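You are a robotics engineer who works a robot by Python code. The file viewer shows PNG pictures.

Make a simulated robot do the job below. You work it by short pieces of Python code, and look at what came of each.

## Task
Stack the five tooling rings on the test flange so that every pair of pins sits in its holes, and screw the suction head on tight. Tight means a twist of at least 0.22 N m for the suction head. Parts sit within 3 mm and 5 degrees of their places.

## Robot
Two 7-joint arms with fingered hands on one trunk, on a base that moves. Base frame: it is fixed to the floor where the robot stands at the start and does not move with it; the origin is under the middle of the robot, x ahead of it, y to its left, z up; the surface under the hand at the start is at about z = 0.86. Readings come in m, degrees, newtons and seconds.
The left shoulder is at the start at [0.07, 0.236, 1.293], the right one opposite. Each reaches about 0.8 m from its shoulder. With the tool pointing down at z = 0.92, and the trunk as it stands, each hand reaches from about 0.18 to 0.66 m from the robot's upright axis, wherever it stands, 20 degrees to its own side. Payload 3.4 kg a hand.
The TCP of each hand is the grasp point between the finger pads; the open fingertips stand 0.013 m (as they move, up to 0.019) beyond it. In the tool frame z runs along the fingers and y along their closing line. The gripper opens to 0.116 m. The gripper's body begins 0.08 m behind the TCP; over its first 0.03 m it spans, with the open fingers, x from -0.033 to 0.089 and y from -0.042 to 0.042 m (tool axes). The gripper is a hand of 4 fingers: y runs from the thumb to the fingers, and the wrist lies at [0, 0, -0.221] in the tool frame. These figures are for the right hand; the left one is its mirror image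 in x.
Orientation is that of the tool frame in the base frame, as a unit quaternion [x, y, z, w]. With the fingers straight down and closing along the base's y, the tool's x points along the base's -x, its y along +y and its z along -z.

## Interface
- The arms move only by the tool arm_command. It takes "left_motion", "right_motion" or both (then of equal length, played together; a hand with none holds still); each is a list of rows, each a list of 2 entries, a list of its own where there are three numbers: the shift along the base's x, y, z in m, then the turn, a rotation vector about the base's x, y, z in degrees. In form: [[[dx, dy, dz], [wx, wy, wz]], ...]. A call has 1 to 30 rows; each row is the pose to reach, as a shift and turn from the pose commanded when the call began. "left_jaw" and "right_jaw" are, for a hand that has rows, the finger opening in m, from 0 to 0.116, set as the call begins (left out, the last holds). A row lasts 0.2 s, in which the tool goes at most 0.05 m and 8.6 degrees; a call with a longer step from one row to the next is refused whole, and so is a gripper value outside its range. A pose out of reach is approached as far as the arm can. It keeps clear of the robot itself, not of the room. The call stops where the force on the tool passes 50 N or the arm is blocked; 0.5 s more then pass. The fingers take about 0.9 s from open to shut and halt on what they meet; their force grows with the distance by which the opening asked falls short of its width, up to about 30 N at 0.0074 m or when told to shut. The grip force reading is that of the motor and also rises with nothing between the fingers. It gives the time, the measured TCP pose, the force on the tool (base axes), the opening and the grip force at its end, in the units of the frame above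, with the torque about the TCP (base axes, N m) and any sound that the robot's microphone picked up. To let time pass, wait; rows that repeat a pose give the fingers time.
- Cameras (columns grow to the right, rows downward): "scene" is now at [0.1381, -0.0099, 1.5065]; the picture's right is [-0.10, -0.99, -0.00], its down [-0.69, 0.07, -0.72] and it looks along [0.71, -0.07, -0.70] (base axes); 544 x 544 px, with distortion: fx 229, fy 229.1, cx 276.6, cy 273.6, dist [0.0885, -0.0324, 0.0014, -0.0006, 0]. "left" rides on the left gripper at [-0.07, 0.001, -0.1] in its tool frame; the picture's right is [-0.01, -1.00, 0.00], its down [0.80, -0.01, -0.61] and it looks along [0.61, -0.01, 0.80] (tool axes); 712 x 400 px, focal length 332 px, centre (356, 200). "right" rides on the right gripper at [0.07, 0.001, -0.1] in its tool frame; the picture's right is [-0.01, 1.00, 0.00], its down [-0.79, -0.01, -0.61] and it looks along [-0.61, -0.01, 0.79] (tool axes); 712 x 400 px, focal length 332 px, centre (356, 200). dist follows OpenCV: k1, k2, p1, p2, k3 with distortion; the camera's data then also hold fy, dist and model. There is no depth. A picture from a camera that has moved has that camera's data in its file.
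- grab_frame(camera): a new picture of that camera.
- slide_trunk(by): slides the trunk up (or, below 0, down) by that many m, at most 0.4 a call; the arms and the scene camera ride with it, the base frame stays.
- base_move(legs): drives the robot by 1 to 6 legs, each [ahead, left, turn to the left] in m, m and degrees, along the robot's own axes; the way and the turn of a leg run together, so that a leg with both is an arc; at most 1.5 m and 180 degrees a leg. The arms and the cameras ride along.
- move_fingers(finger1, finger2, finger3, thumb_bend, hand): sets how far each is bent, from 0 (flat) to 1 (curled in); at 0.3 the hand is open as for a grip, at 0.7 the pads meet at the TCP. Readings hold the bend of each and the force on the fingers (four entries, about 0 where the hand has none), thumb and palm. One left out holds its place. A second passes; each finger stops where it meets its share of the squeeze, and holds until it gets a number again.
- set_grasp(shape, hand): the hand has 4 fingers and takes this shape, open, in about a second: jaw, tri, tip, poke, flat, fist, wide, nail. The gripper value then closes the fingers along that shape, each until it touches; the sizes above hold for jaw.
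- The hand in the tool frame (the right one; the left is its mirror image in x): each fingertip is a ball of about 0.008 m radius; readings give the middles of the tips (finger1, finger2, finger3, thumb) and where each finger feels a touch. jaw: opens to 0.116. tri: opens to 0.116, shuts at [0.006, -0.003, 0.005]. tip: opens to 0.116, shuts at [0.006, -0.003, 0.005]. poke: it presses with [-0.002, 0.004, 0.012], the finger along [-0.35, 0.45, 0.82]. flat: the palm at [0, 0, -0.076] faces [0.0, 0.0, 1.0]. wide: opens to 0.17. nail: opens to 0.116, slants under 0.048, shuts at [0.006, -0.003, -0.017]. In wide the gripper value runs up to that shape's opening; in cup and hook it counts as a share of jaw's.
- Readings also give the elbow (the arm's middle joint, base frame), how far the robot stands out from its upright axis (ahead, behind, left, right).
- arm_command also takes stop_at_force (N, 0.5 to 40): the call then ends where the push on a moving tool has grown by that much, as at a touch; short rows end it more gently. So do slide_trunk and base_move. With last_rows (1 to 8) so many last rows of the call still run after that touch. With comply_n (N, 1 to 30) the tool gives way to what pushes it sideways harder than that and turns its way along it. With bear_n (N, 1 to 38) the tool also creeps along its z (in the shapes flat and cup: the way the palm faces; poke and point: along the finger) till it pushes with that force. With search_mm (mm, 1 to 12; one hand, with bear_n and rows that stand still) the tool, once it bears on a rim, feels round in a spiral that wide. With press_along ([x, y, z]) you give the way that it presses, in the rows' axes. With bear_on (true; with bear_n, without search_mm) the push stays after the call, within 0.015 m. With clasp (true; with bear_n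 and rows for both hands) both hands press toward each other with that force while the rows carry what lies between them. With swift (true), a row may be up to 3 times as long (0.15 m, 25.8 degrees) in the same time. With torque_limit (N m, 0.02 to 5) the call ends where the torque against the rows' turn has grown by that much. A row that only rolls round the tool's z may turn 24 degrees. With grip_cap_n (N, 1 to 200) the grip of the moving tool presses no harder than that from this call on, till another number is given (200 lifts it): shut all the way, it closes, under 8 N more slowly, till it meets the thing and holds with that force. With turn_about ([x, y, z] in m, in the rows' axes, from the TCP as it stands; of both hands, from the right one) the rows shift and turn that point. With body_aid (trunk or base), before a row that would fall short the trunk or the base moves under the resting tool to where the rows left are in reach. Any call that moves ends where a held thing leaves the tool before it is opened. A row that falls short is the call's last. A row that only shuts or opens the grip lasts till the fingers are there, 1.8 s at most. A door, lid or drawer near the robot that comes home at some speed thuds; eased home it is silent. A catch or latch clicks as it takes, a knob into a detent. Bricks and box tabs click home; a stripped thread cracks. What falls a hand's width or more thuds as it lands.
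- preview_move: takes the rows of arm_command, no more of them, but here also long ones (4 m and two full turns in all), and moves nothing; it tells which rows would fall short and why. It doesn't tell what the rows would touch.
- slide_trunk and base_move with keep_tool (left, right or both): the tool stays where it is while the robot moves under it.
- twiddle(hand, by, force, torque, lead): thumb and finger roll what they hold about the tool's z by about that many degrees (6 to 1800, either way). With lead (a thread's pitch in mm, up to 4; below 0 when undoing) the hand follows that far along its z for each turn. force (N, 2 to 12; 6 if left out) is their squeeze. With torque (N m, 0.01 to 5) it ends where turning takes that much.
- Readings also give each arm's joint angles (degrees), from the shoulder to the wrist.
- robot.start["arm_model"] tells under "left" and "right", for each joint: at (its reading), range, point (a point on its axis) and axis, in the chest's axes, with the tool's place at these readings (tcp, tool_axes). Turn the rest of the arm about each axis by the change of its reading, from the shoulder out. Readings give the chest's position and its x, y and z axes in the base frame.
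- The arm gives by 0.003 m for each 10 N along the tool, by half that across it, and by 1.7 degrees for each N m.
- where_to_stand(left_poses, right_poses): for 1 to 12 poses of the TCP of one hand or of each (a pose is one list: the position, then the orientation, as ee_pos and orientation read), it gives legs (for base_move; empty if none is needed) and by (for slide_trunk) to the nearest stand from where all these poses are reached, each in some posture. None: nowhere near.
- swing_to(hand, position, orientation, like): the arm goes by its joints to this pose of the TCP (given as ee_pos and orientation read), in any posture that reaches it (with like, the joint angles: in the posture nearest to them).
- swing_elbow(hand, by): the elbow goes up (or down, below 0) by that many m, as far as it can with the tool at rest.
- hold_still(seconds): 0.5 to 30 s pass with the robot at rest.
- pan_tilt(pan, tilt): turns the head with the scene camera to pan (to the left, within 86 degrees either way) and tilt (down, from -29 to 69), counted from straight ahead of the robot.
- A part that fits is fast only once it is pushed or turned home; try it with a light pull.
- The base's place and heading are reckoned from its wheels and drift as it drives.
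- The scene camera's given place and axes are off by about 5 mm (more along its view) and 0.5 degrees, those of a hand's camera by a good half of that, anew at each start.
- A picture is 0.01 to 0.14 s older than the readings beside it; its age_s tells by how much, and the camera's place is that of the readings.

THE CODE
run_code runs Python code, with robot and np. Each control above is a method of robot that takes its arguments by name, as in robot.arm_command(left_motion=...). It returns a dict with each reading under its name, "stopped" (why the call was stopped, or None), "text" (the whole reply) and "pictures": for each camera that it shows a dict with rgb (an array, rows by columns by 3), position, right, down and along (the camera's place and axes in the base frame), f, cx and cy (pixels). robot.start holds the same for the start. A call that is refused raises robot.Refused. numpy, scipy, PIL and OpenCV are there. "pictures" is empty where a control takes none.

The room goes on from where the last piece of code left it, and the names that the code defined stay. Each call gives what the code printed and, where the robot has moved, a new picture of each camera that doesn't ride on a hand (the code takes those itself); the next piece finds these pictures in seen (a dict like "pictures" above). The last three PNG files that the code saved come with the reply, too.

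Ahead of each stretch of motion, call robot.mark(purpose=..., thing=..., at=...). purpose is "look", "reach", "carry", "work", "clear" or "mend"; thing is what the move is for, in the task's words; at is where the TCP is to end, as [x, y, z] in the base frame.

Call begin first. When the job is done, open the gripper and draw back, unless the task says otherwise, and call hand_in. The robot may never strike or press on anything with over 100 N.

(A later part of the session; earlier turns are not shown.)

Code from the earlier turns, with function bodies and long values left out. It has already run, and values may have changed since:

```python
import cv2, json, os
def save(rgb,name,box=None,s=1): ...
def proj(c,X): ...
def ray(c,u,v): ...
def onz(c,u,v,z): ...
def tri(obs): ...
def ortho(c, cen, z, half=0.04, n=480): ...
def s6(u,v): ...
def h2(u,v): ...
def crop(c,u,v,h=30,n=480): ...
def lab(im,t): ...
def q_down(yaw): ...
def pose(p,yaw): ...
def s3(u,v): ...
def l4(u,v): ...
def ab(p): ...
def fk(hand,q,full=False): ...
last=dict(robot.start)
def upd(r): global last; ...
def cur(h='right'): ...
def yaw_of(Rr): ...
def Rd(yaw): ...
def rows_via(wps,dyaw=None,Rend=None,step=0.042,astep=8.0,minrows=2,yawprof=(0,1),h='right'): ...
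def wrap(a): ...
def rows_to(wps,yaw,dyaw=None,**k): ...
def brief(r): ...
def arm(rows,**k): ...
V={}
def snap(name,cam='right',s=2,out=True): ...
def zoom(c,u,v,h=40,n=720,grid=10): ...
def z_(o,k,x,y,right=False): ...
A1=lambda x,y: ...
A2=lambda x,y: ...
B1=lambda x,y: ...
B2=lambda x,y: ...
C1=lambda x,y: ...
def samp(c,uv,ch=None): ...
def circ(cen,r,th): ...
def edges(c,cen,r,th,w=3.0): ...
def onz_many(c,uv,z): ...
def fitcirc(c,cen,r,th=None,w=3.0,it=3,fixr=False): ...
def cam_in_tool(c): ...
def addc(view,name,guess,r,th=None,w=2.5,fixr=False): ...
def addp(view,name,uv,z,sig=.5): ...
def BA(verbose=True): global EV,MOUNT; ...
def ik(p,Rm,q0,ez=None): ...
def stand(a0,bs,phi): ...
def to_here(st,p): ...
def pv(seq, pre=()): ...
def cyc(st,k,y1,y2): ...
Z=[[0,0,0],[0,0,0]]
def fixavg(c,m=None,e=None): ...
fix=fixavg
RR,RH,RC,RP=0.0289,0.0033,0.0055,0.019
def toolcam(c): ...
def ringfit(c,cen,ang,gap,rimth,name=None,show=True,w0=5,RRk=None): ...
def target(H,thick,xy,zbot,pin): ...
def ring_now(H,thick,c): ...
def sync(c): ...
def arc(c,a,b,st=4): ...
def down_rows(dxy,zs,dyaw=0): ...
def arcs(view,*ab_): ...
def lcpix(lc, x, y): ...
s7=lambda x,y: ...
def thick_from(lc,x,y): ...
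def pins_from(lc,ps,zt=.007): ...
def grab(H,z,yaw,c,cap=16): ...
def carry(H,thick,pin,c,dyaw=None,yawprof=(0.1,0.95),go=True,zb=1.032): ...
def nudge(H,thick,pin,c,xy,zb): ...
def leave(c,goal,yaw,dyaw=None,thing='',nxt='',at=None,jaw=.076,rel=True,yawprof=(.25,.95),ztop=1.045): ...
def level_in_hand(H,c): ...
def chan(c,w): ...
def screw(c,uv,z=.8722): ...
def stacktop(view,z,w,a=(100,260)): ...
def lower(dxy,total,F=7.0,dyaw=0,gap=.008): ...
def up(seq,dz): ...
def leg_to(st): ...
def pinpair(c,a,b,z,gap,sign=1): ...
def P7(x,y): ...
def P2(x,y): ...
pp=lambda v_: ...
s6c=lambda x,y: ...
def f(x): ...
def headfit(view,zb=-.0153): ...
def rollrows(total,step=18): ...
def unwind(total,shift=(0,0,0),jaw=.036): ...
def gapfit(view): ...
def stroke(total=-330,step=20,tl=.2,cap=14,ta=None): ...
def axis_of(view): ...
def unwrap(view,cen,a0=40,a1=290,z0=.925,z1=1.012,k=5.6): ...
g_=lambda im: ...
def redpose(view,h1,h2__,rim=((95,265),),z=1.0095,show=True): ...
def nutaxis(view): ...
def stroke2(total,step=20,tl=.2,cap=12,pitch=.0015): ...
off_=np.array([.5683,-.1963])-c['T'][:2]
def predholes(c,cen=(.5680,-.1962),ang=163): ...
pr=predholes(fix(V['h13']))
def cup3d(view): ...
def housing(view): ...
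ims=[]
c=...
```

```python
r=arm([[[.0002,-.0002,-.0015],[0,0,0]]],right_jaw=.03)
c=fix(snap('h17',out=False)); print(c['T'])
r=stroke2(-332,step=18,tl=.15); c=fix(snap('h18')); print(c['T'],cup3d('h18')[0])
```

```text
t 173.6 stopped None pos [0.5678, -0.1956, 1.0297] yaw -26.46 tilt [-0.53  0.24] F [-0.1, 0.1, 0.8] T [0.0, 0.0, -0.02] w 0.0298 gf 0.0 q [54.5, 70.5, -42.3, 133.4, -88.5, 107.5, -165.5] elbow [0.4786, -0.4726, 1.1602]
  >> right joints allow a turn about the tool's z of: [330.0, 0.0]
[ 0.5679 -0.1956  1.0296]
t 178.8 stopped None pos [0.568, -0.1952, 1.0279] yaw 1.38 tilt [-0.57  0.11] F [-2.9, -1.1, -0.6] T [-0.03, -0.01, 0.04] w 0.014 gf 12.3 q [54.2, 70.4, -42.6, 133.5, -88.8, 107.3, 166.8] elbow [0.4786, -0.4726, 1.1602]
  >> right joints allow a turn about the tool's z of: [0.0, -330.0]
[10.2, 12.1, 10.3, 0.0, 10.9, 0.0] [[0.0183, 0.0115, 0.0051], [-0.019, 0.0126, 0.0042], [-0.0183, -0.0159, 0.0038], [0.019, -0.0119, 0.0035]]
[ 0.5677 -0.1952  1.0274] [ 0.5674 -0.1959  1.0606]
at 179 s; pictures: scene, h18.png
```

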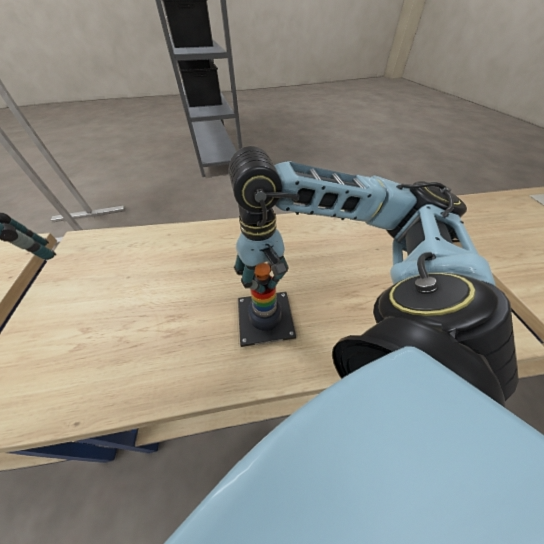

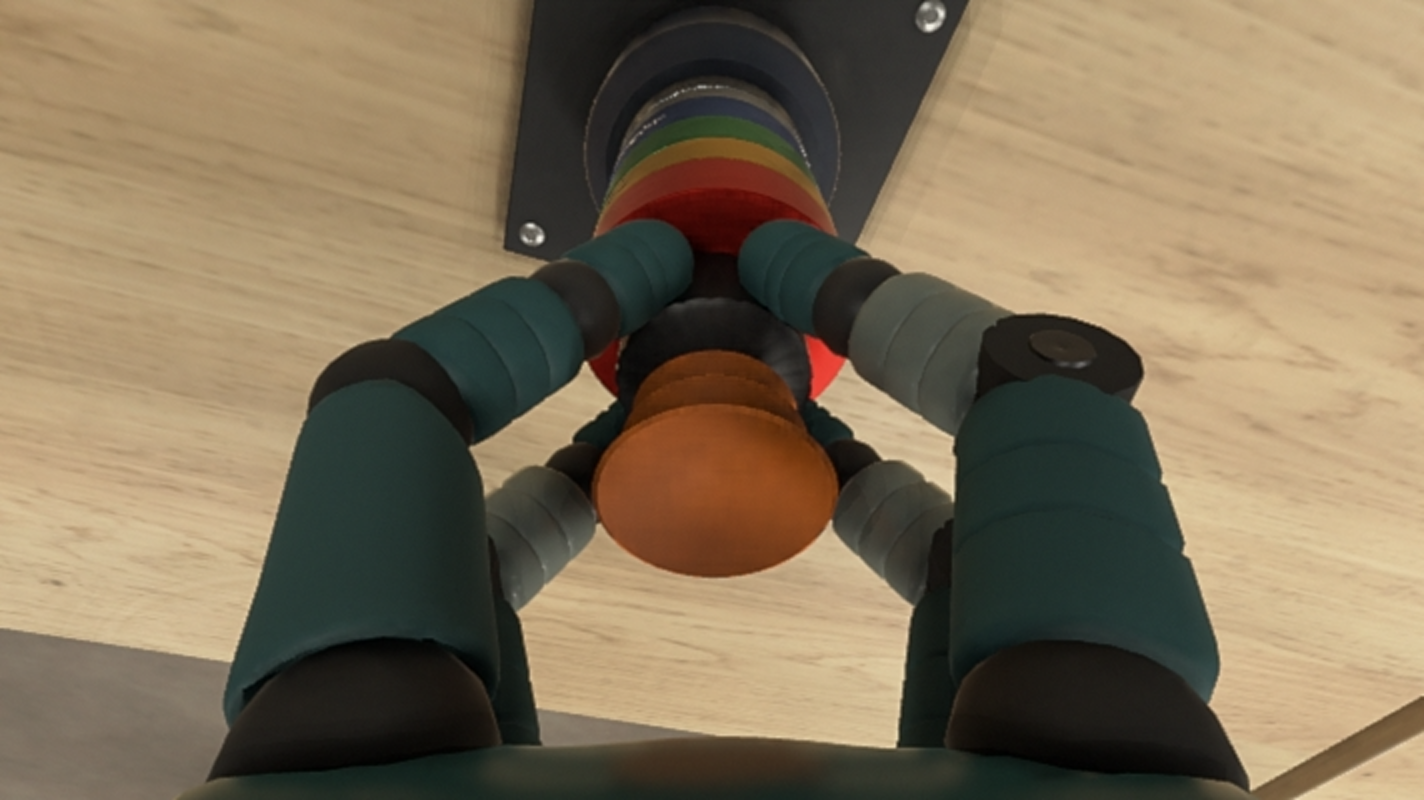

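```python
r=unwind(332,(0,-.0003,.0006),jaw=.036); snap('h19'); cr,c=gapfit('h19'); o=nutaxis('h19'); print(cup3d('h19')[0])
pr=predholes(c,ang=162); _=redpose('h19',pr[0],pr[1],rim=((140,220),(72,92),(268,288)))
save(g_(zoom(c,360,150,60,840)),'a.png')
```

```text
t 183.3 stopped None pos [0.5672, -0.195, 1.028] yaw -26.13 tilt [-0.28  0.3 ] F [0.3, 1.1, -0.2] T [0.0, 0.0, 0.0] w 0.0362 gf 0.0 q [52.5, 70.2, -41.1, 133.8, -89.5, 107.3, -165.8] elbow [0.4797, -0.4716, 1.1569]
  >> right joints allow a turn about the tool's z of: [330.0, 0.0]
T [ 0.5678 -0.1952  1.0283] red [ 0.5679 -0.1957  1.0091] res 0.059 gap by nut [0.0021 0.0029 0.0037] cup height over red 0.0506 cup lateral [-0.0001 -0.0002]
red at [ 0.5678 -0.1956  1.0095] TCP [ 0.5678 -0.1952  1.0283] offset [-0.     -0.0004]
[ 0.5679 -0.1959  1.0597]
red [ 0.5681 -0.1956  1.0087] r 0.02892 res 0.032 holes apart 0.0318 (0.0301) angle 162.1 [np.float64(108.6), np.float64(217.8)]
zoom origin 300 90 scale 7.0
at 183 s; pictures: scene, h19.png, a.png
```

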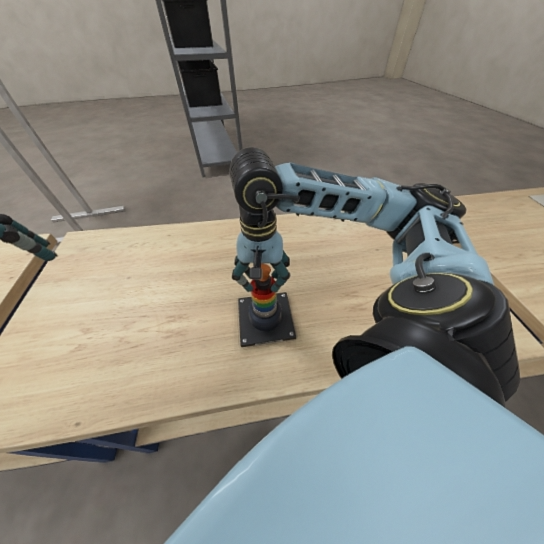

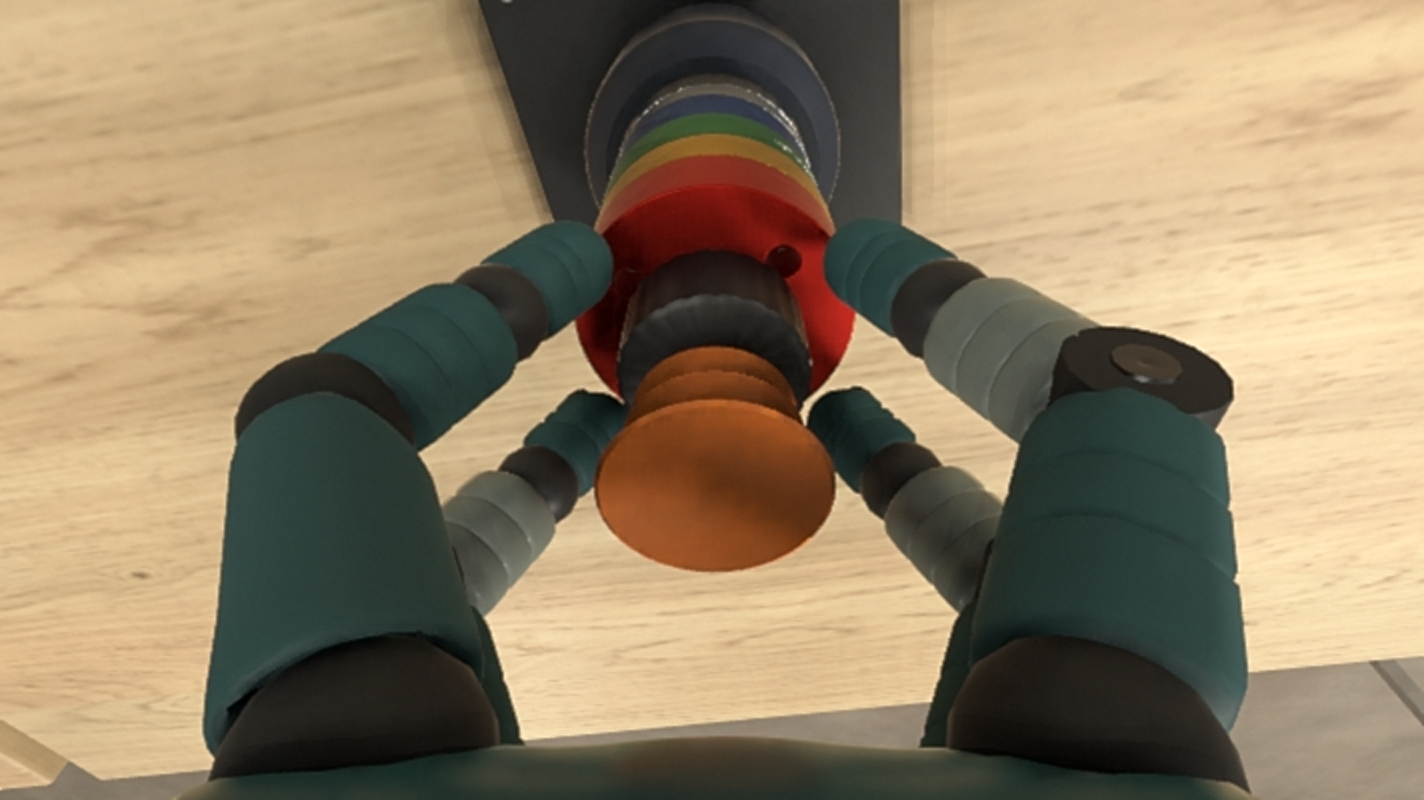

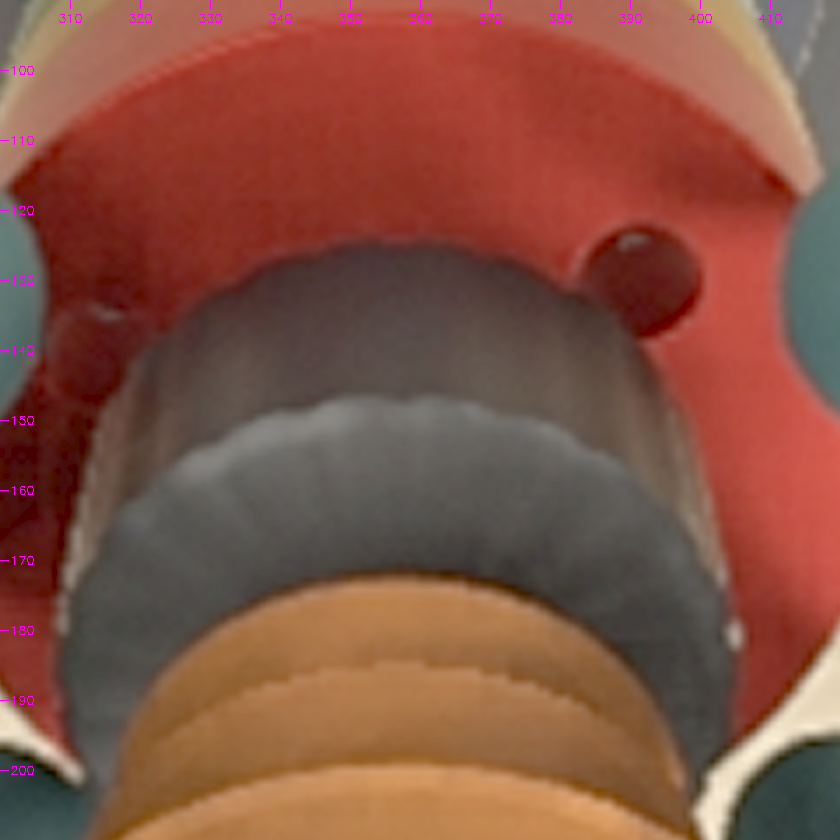

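```python
r=arm([[[0,-.0002,.001],[0,0,0]]],right_jaw=.028)
r=stroke2(-332,step=12.5,tl=.12); c=fix(snap('h20')); print(c['T'],cup3d('h20')[0])
```

```text
t 184.2 stopped None pos [0.5665, -0.1954, 1.0286] yaw -26.24 tilt [-0.28  0.3 ] F [0.2, 1.1, -0.3] T [-0.01, 0.01, 0.01] w 0.0249 gf 0.0 q [52.5, 70.5, -41.0, 133.8, -89.4, 107.3, -165.9] elbow [0.4768, -0.4722, 1.1588]
  >> right joints allow a turn about the tool's z of: [330.0, 0.0]
t 189.4 stopped stopped in row 19 (right hand): the torque grew by the amount asked; the commanded pose is now the measured one pos [0.5687, -0.1962, 1.0272] yaw 135.33 tilt [ 0.02 -0.26] F [1.6, -0.8, 0.0] T [-0.01, -0.04, -0.04] w 0.015 gf 11.7 q [56.1, 70.5, -44.1, 133.5, -88.7, 107.5, 33.0] elbow [0.4785, -0.4717, 1.1587]
  >> right joints allow a turn about the tool's z of: [140.0, -200.0]
  >> stopped in row 19 (right hand): the torque grew by the amount asked; the commanded pose is now the measured one
[9.9, 11.9, 8.9, 0.1, 9.7, 0.1] [[0.0197, 0.0125, 0.002], [-0.0191, 0.0146, 0.0031], [-0.0184, -0.0141, 0.0027], [0.0191, -0.0116, 0.004]]
[ 0.5684 -0.1965  1.0272] [ 0.5738 -0.1987  0.9284]
at 189 s; pictures: scene, h20.png
```

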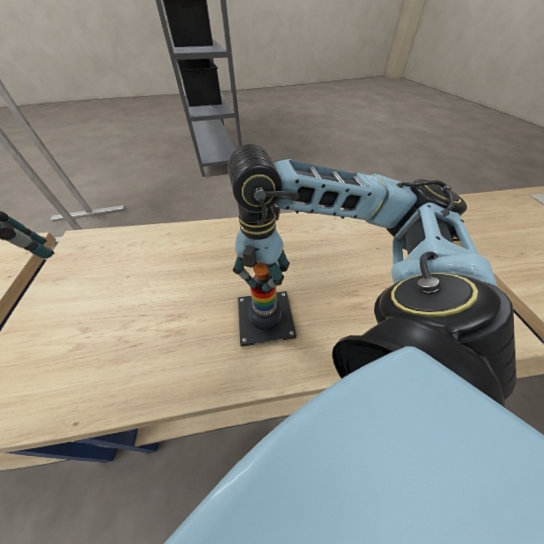

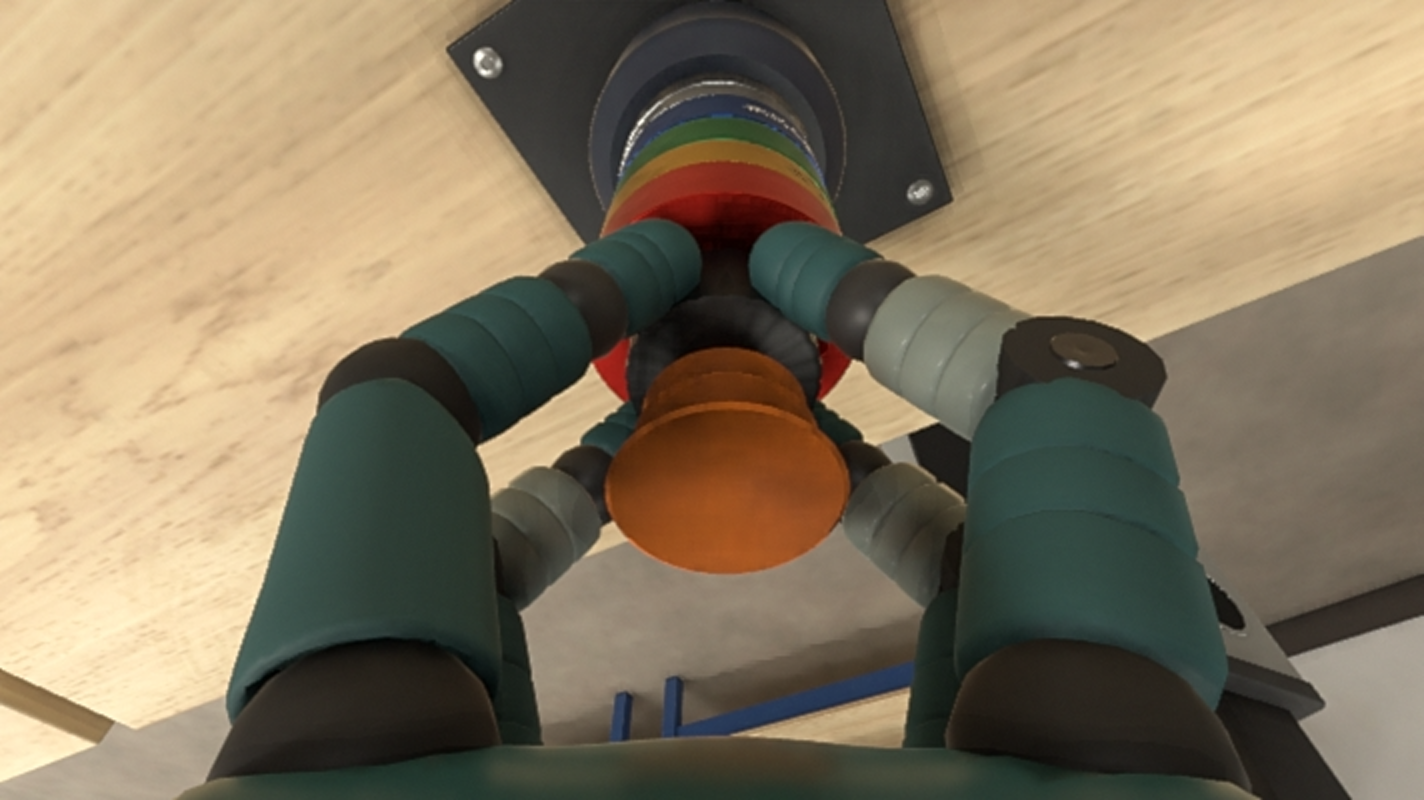

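```python
rows=[Z]+[[[0,0,0],[0,0,-1.5*(i+1)]] for i in range(29)]
r=arm(rows,right_jaw=0.0,grip_cap_n=22,torque_limit=.33); print(r['right_finger forces'],r['right_fingertips'])
c=fix(snap('h21')); print(c['T'],last['right_wrist_torque'])
print([robot.grab_frame(camera='right').get('right_wrist_torque') for i in range(4)])
```

```text
t 193.8 stopped stopped in row 17 (right hand): the torque grew by the amount asked; the commanded pose is now the measured one pos [0.5691, -0.1963, 1.025] yaw 116.50 tilt [-0.06 -0.1 ] F [1.2, -1.0, -0.3] T [0.0, -0.03, 0.2] w 0.0158 gf 22.1 q [55.7, 70.8, -43.8, 133.4, -88.7, 107.1, 51.7] elbow [0.4789, -0.4747, 1.1596]
  >> right joints allow a turn about the tool's z of: [120.0, -220.0]
  >> stopped in row 17 (right hand): the torque grew by the amount asked; the commanded pose is now the measured one
[25.4, 24.4, 25.1, 0.0, 20.7, 0.0] [[0.0196, 0.0111, 0.0017], [-0.0191, 0.0137, 0.0028], [-0.0192, -0.0132, 0.0023], [0.019, -0.01, 0.003]]
[ 0.5681 -0.1972  1.0251] [0.0, -0.03, 0.2]
[None, None, None, None]
at 194 s; pictures: scene, h21.png
```

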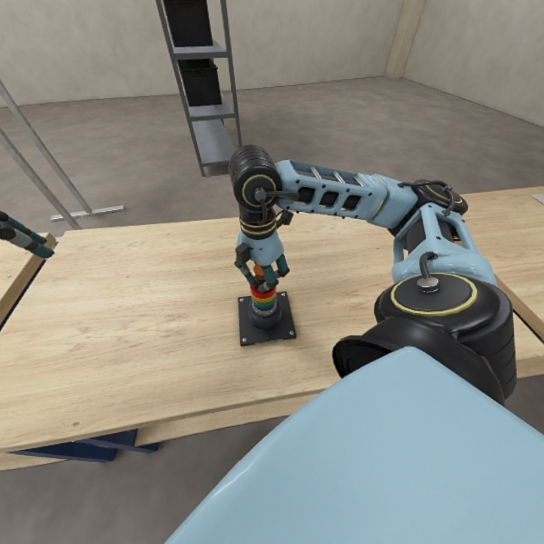

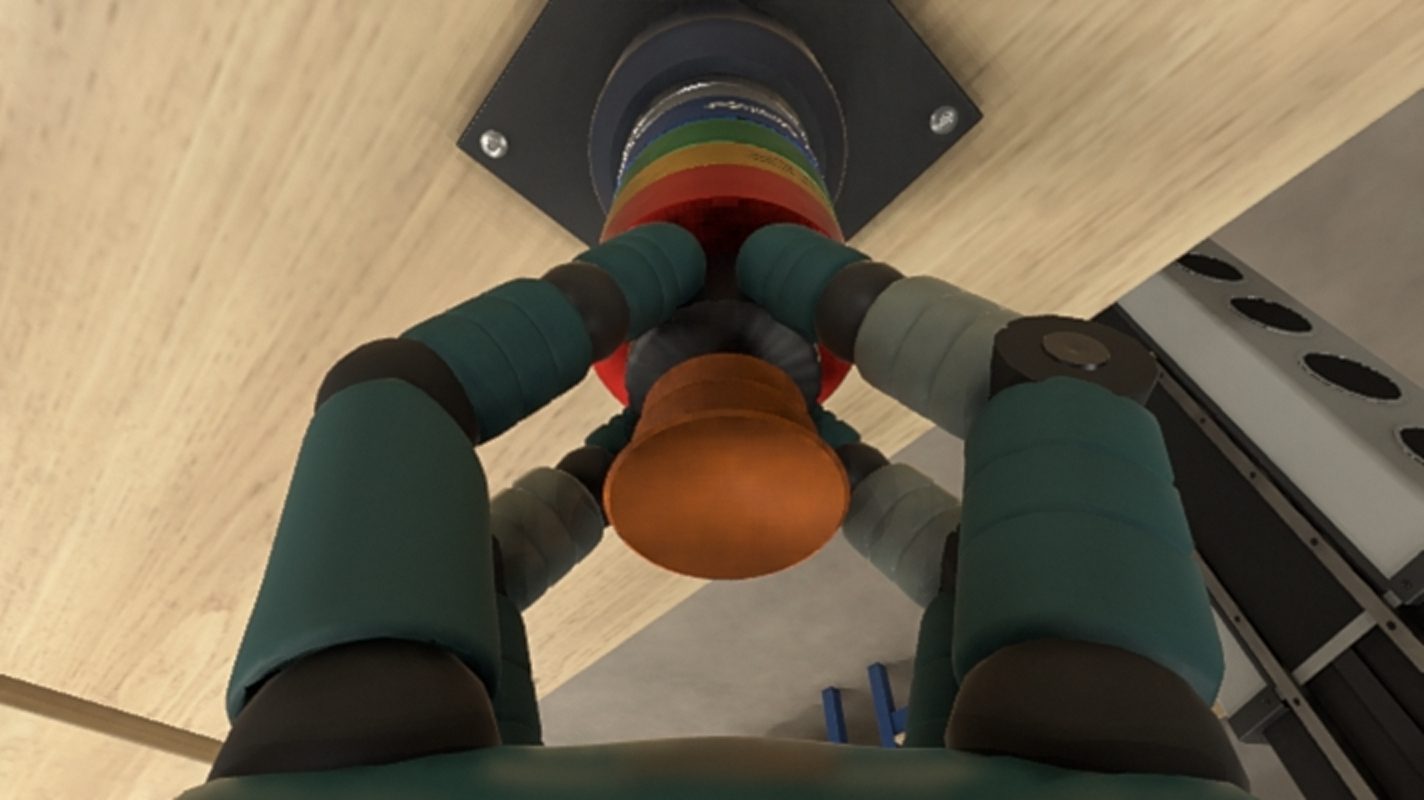

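```python
rows=[[[0,0,0],[0,0,-a]] for a in (1,2,3,4,4)]
r=arm(rows,torque_limit=.25); print(r['right_finger forces'],r['right_fingertips'],r.get('right_touch'))
```

```text
t 195.6 stopped None pos [0.5692, -0.1962, 1.0252] yaw 112.59 tilt [-0.44  0.16] F [-1.3, -3.0, -0.4] T [0.11, 0.11, 0.24] w 0.0152 gf 21.9 q [55.5, 71.1, -43.7, 133.3, -88.4, 106.8, 55.4] elbow [0.4779, -0.4752, 1.1607]
  >> right joints allow a turn about the tool's z of: [110.0, -220.0]
[28.0, 20.1, 32.4, 0.0, 18.8, 0.1] [[0.019, 0.01, 0.003], [-0.0191, 0.0137, 0.0028], [-0.0192, -0.0132, 0.0023], [0.02, -0.006, 0.0011]] [[0.0143, 0.0097, 0.0012], [-0.0148, 0.011, 0.0023], [-0.0161, -0.0099, 0.0019], [0.0162, -0.0051, -0.0013]]
at 196 s; pictures: scene
```

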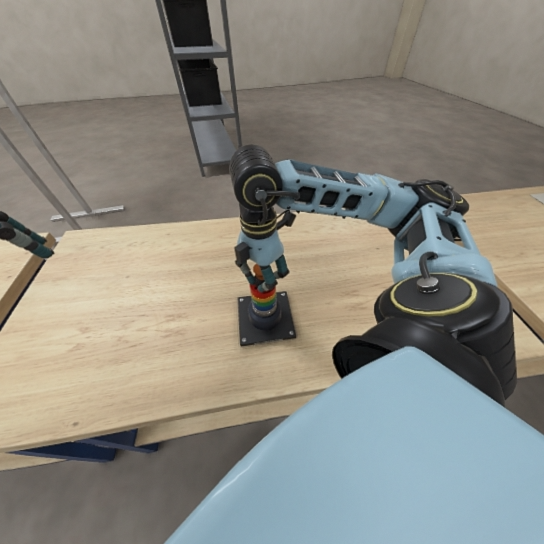

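```python
rows=[[[0,0,0],[0,0,-2.0*(i+1)]] for i in range(8)]
r=arm(rows,torque_limit=.14); print(r['right_finger forces'],r['right_fingertips'],r.get('right_touch'))
c=fix(snap('h22'))
```

```text
t 197.3 stopped stopped in row 5 (right hand): the torque grew by the amount asked; the commanded pose is now the measured one pos [0.5687, -0.1965, 1.025] yaw 105.69 tilt [-0.46  0.35] F [0.8, -2.9, 0.2] T [0.1, 0.1, 0.25] w 0.0156 gf 22.4 q [55.3, 71.4, -43.5, 133.5, -88.2, 106.4, 62.1] elbow [0.478, -0.4763, 1.157]
  >> right joints allow a turn about the tool's z of: [110.0, -230.0]
  >> stopped in row 5 (right hand): the torque grew by the amount asked; the commanded pose is now the measured one
[29.0, 19.4, 34.4, 0.0, 20.8, 0.0] [[0.0191, 0.0089, 0.0011], [-0.0191, 0.0137, 0.0028], [-0.0192, -0.0132, 0.0023], [0.02, -0.006, 0.0011]] [[0.0147, 0.0078, 0.0019], [-0.0151, 0.011, 0.0018], [-0.0161, -0.0113, 0.0023], [0.0157, -0.005, -0.001]]
at 197 s; pictures: scene, h22.png
```

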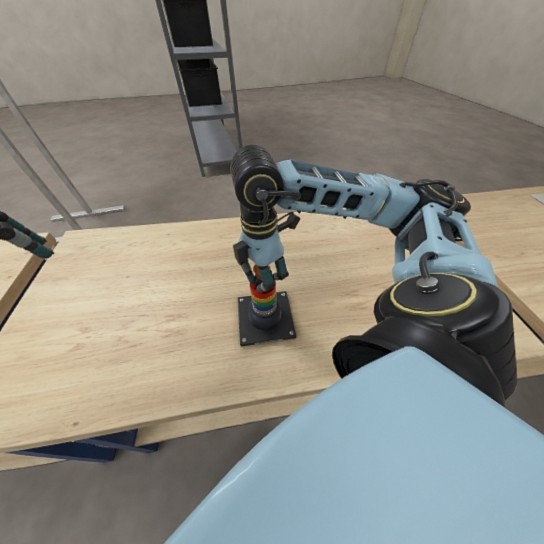

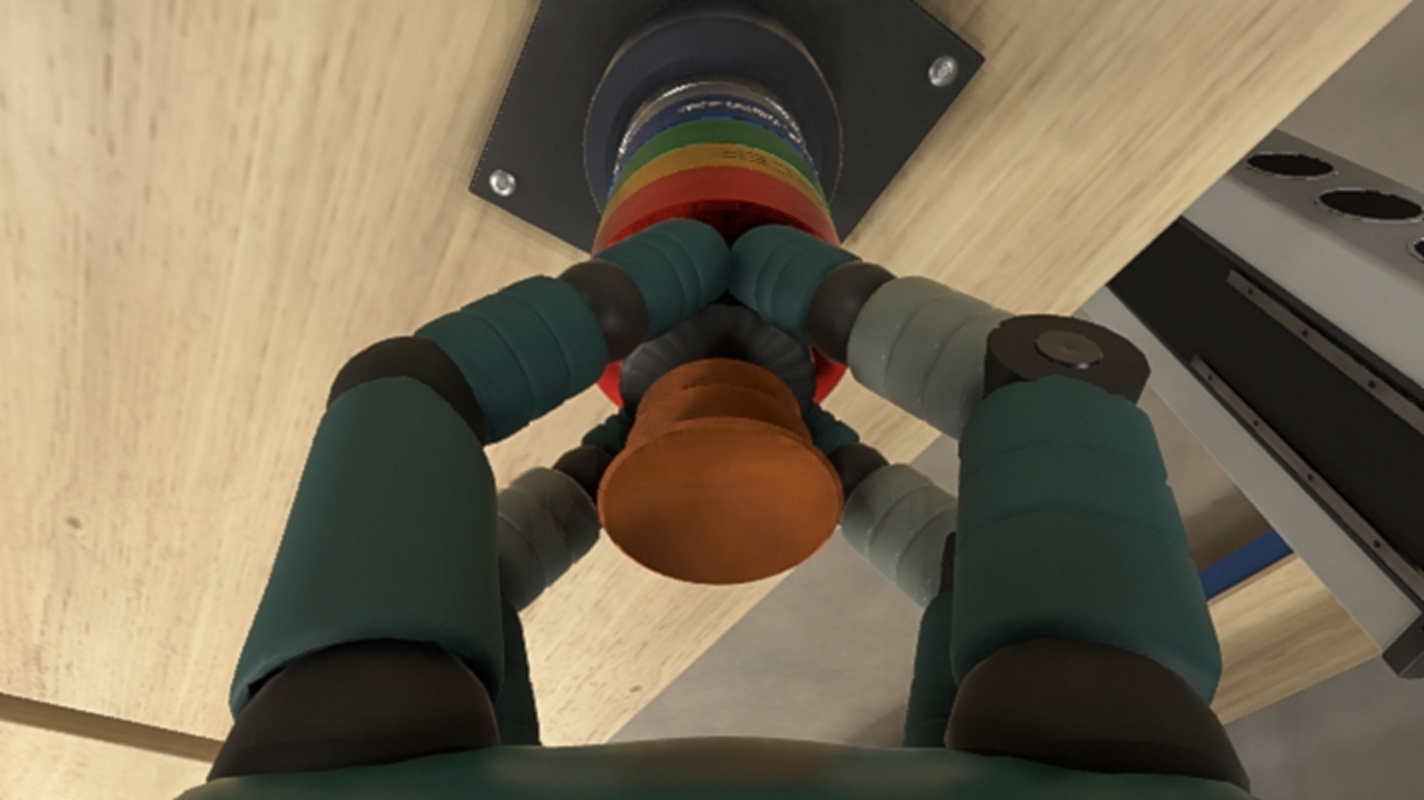

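```python
robot.mark(purpose='clear',thing='suction head',at=[.53,-.30,1.16])
r=arm([[[0,0,.0015],[0,0,0]]]*4+[[[0,0,.003],[0,0,0]]],right_jaw=.07)
c=fix(snap('e1')); print(c['T'])
cc=chan(c,[1,-.5,-.5]); red=fitcirc(cc,[.568,-.196,1.0095],.0291,th=arcs('e1',(72,288)),w=5,it=4,fixr=True); print(red[:3])
im=g_(ortho(c,red[0],1.0095,half=.035,n=700)).copy()
for a_ in [164.1-52.5,164.1+52.5]: cv2.circle(im,(int(350+190*np.cos(np.radians(a_))),int(350-190*np.sin(np.radians(a_)))),33,(0,255,255),1)
cv2.circle(im,(350,350),291,(0,255,255),1); cv2.circle(im,(350,350),175,(0,255,255),1); save(im,'a.png')
save(np.vstack([unwrap('e1',red[0][:2],150,400),unwrap('h21',(.5681,-.1965),150,400),unwrap('h18',(.5677,-.1957),150,400),unwrap('h8',(.568,-.1955),150,400),unwrap('b6',(.5672,-.1972),150,400),unwrap('g4',(.5685,-.1965),150,400)]),'b.png')
```

```text
t 198.6 stopped None pos [0.5688, -0.1975, 1.0281] yaw 105.27 tilt [-0.36  0.28] F [0.1, -0.2, 0.5] T [-0.02, -0.01, 0.0] w 0.0719 gf 0.1 q [55.7, 71.2, -43.4, 133.3, -88.1, 107.0, 62.6] elbow [0.4763, -0.4762, 1.1601]
  >> right joints allow a turn about the tool's z of: [110.0, -230.0]
[ 0.5681 -0.1974  1.0276]
(array([ 0.5669, -0.1956,  1.0095]), 0.0291, np.float64(0.24184382049151876))
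at 199 s; pictures: scene, e1.png, a.png, b.png
```

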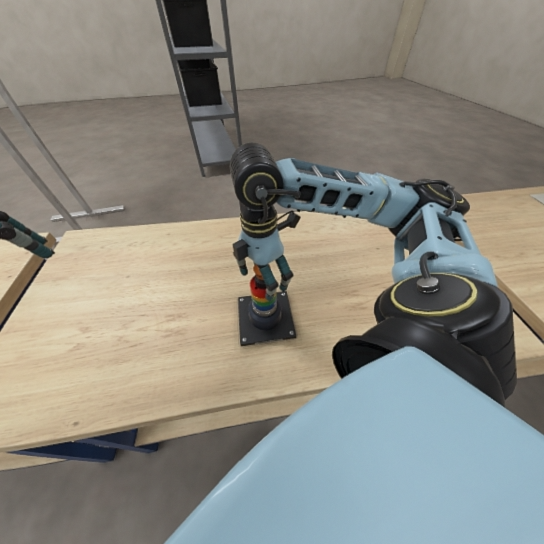

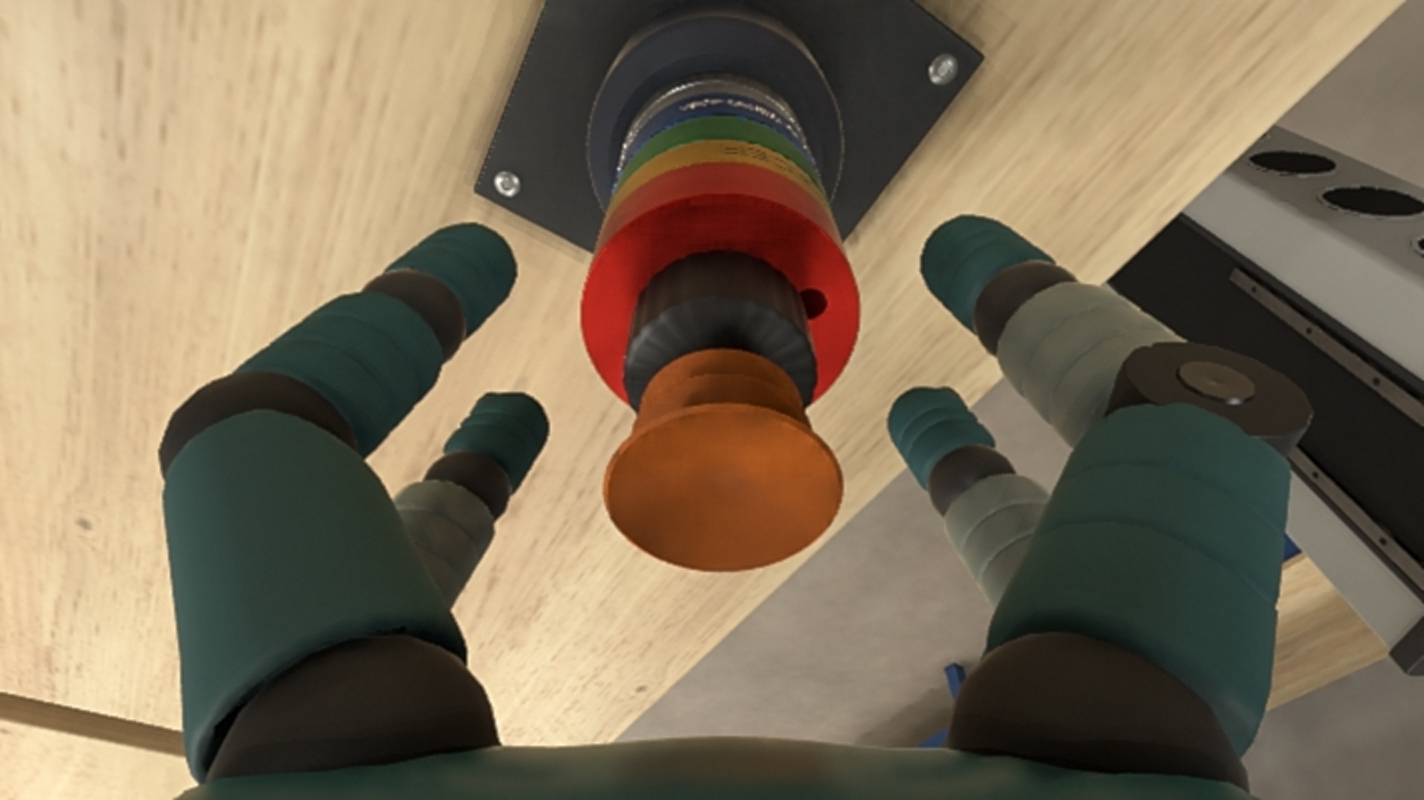

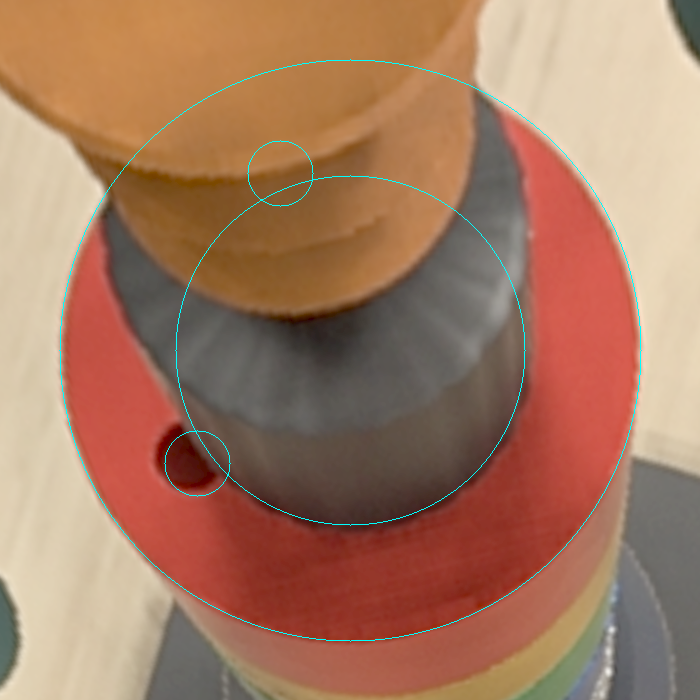

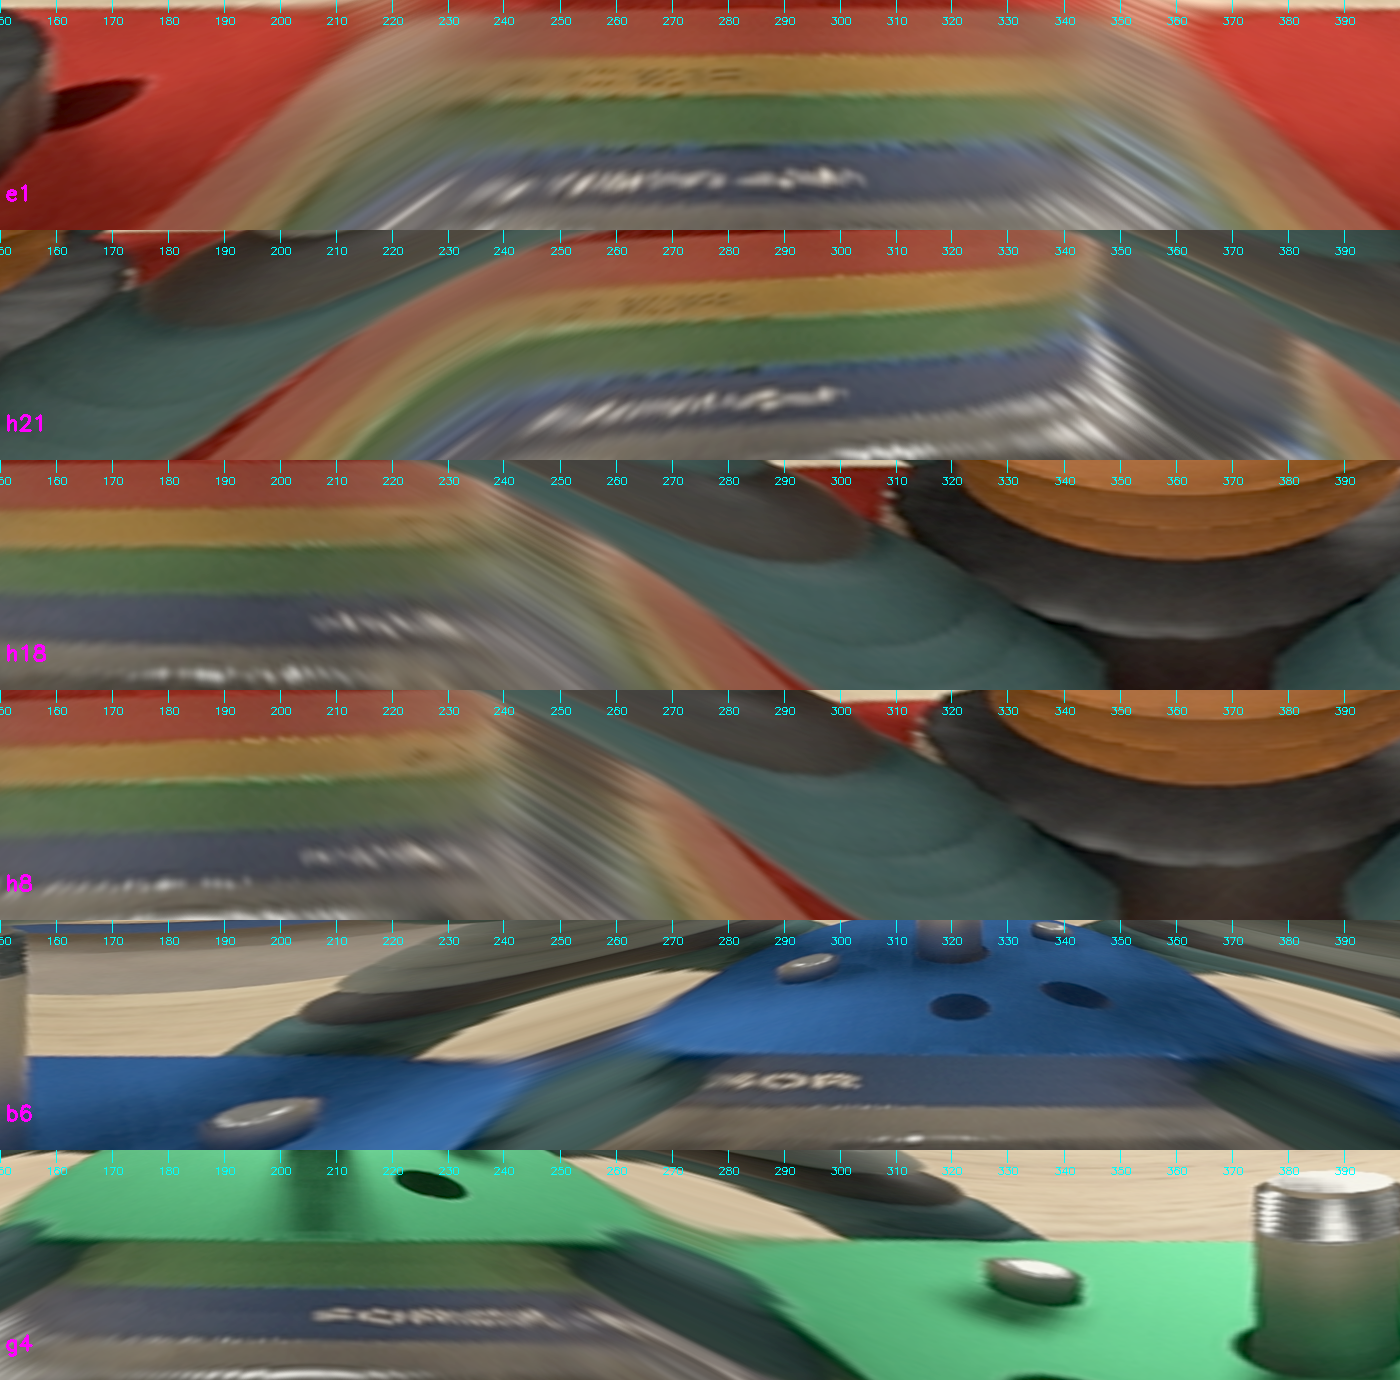

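```python
for w_ in ([1,-.5,-.5],[1,-1,0],None):
    cc=c if w_ is None else chan(c,w_)
    red=fitcirc(cc,[.567,-.1956,1.0095],.0291,th=arcs('e1',(70,112),(248,290),(150,210)),w=3,it=4)
    k=.0291/red[1]; cr=c['position']+(red[0]-c['position'])*k
    g=onz(c,*h2(814,303),cr[2]); ho=fitcirc(chan(c,[1,-.5,-.5]),g,.0034,th=np.radians(np.r_[125:300:8]),w=2.5,fixr=True)
    dd=ho[0]-cr; print(cr,round(red[1],5),round(red[2],3),'hole r %.4f'%np.linalg.norm(dd[:2]),'ring angle %.1f'%(np.degrees(np.arctan2(dd[1],dd[0]))%360-52.5),round(ho[2],3))
a=screw(c,h2(507,184),.8705); b=screw(c,h2(943,68),.8705); dd=b-a; print('plate diagonal',np.degrees(np.arctan2(dd[1],dd[0]))%90,(a+b)/2)
for vv,pp in [('g3',((512,120),(932,102))),('b3',((503,37),(902,188))),('a2',((507,12),(899,193))),('h5',((499,39),(896,182))),('h18',((532,234),(930,16)))]:
    cc=fix(V[vv]); a=screw(cc,h2(*pp[0]),.8705); b=screw(cc,h2(*pp[1]),.8705); dd=b-a; print(vv,np.degrees(np.arctan2(dd[1],dd[0]))%90)
save(g_(zoom(c,360,150,80,960)),'a.png')
```

```text
[ 0.5667 -0.1949  1.0082] 0.02878 0.111 hole r 0.0195 ring angle 161.2 0.018
[ 0.5668 -0.1953  1.0083] 0.02882 0.081 hole r 0.0193 ring angle 160.3 0.018
[ 0.5668 -0.1956  1.0089] 0.02896 0.059 hole r 0.0192 ring angle 160.5 0.027
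plate diagonal 28.80615547274016 [ 0.5676 -0.1967  0.8705]
g3 28.901872804473456
b3 28.87615102467973
a2 28.714212906718046
h5 28.95975333081042
h18 28.810107233560686
zoom origin 280 70 scale 6.0
at 199 s; pictures: a.png
```

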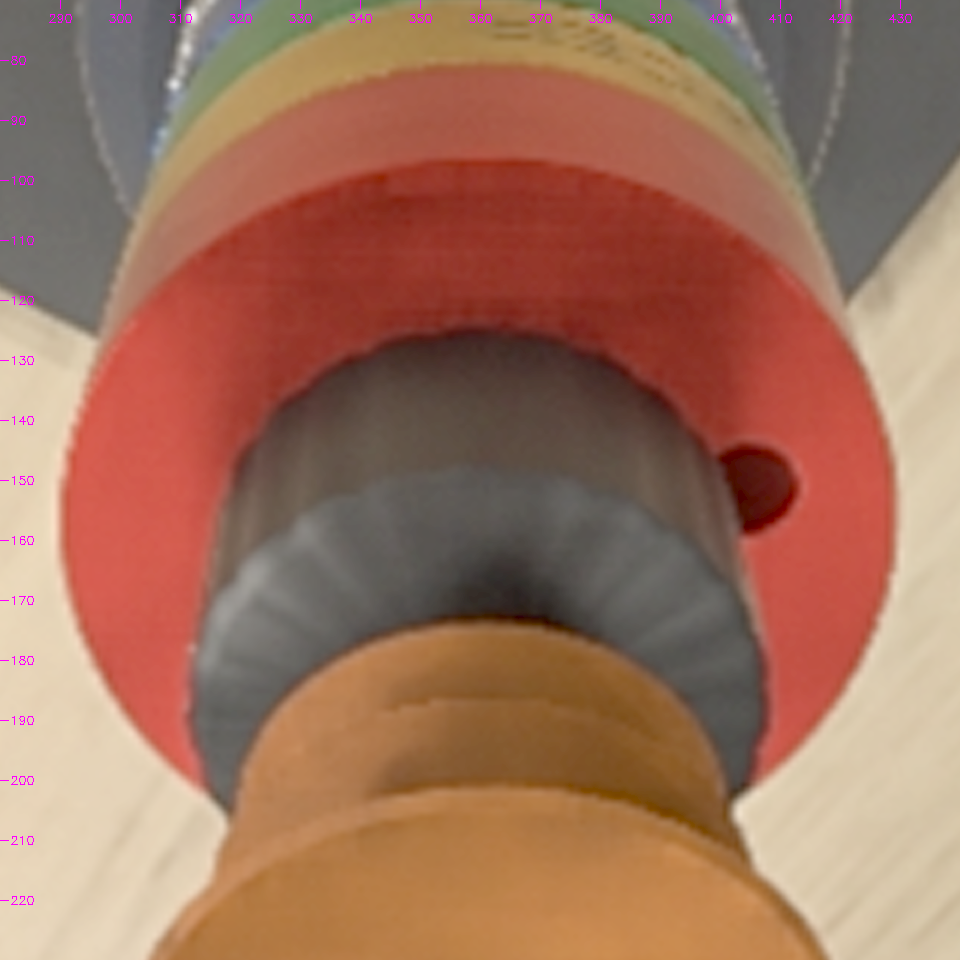

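```python
sync(c); p0=cur()[0]
rows=rows_to([np.r_[p0[:2],1.07],[p0[0],p0[1]-.015,1.10],[.56,-.35,1.12]],105)
pr=robot.preview_move(right_motion=rows)['text'].split('\n')[0]; print(len(rows),pr); assert pr.startswith('every')
robot.mark(purpose='clear',thing='suction head',at=[.56,-.35,1.12])
r=arm(rows,right_jaw=.116,grip_cap_n=200)
c=fix(snap('e2',out=False)); save(c['rgb'],'a.png',(230,100,490,380),4)
s_=snap('sE','scene',out=False); save(s_['rgb'],'b.png',(220,235,310,350),9)
```

```text
8 every row is in reach
t 200.6 stopped None pos [0.5601, -0.35, 1.1209] yaw 105.27 tilt [-0.07 -0.09] F [-0.3, -0.6, 0.1] T [0.01, 0.0, -0.01] w 0.1156 gf 0.0 q [68.9, 106.8, -42.4, 127.7, -67.9, 107.3, 31.3] elbow [0.3449, -0.5383, 1.2424]
  >> right joints allow a turn about the tool's z of: [160.0, -200.0]
at 201 s; pictures: scene, a.png, b.png
```

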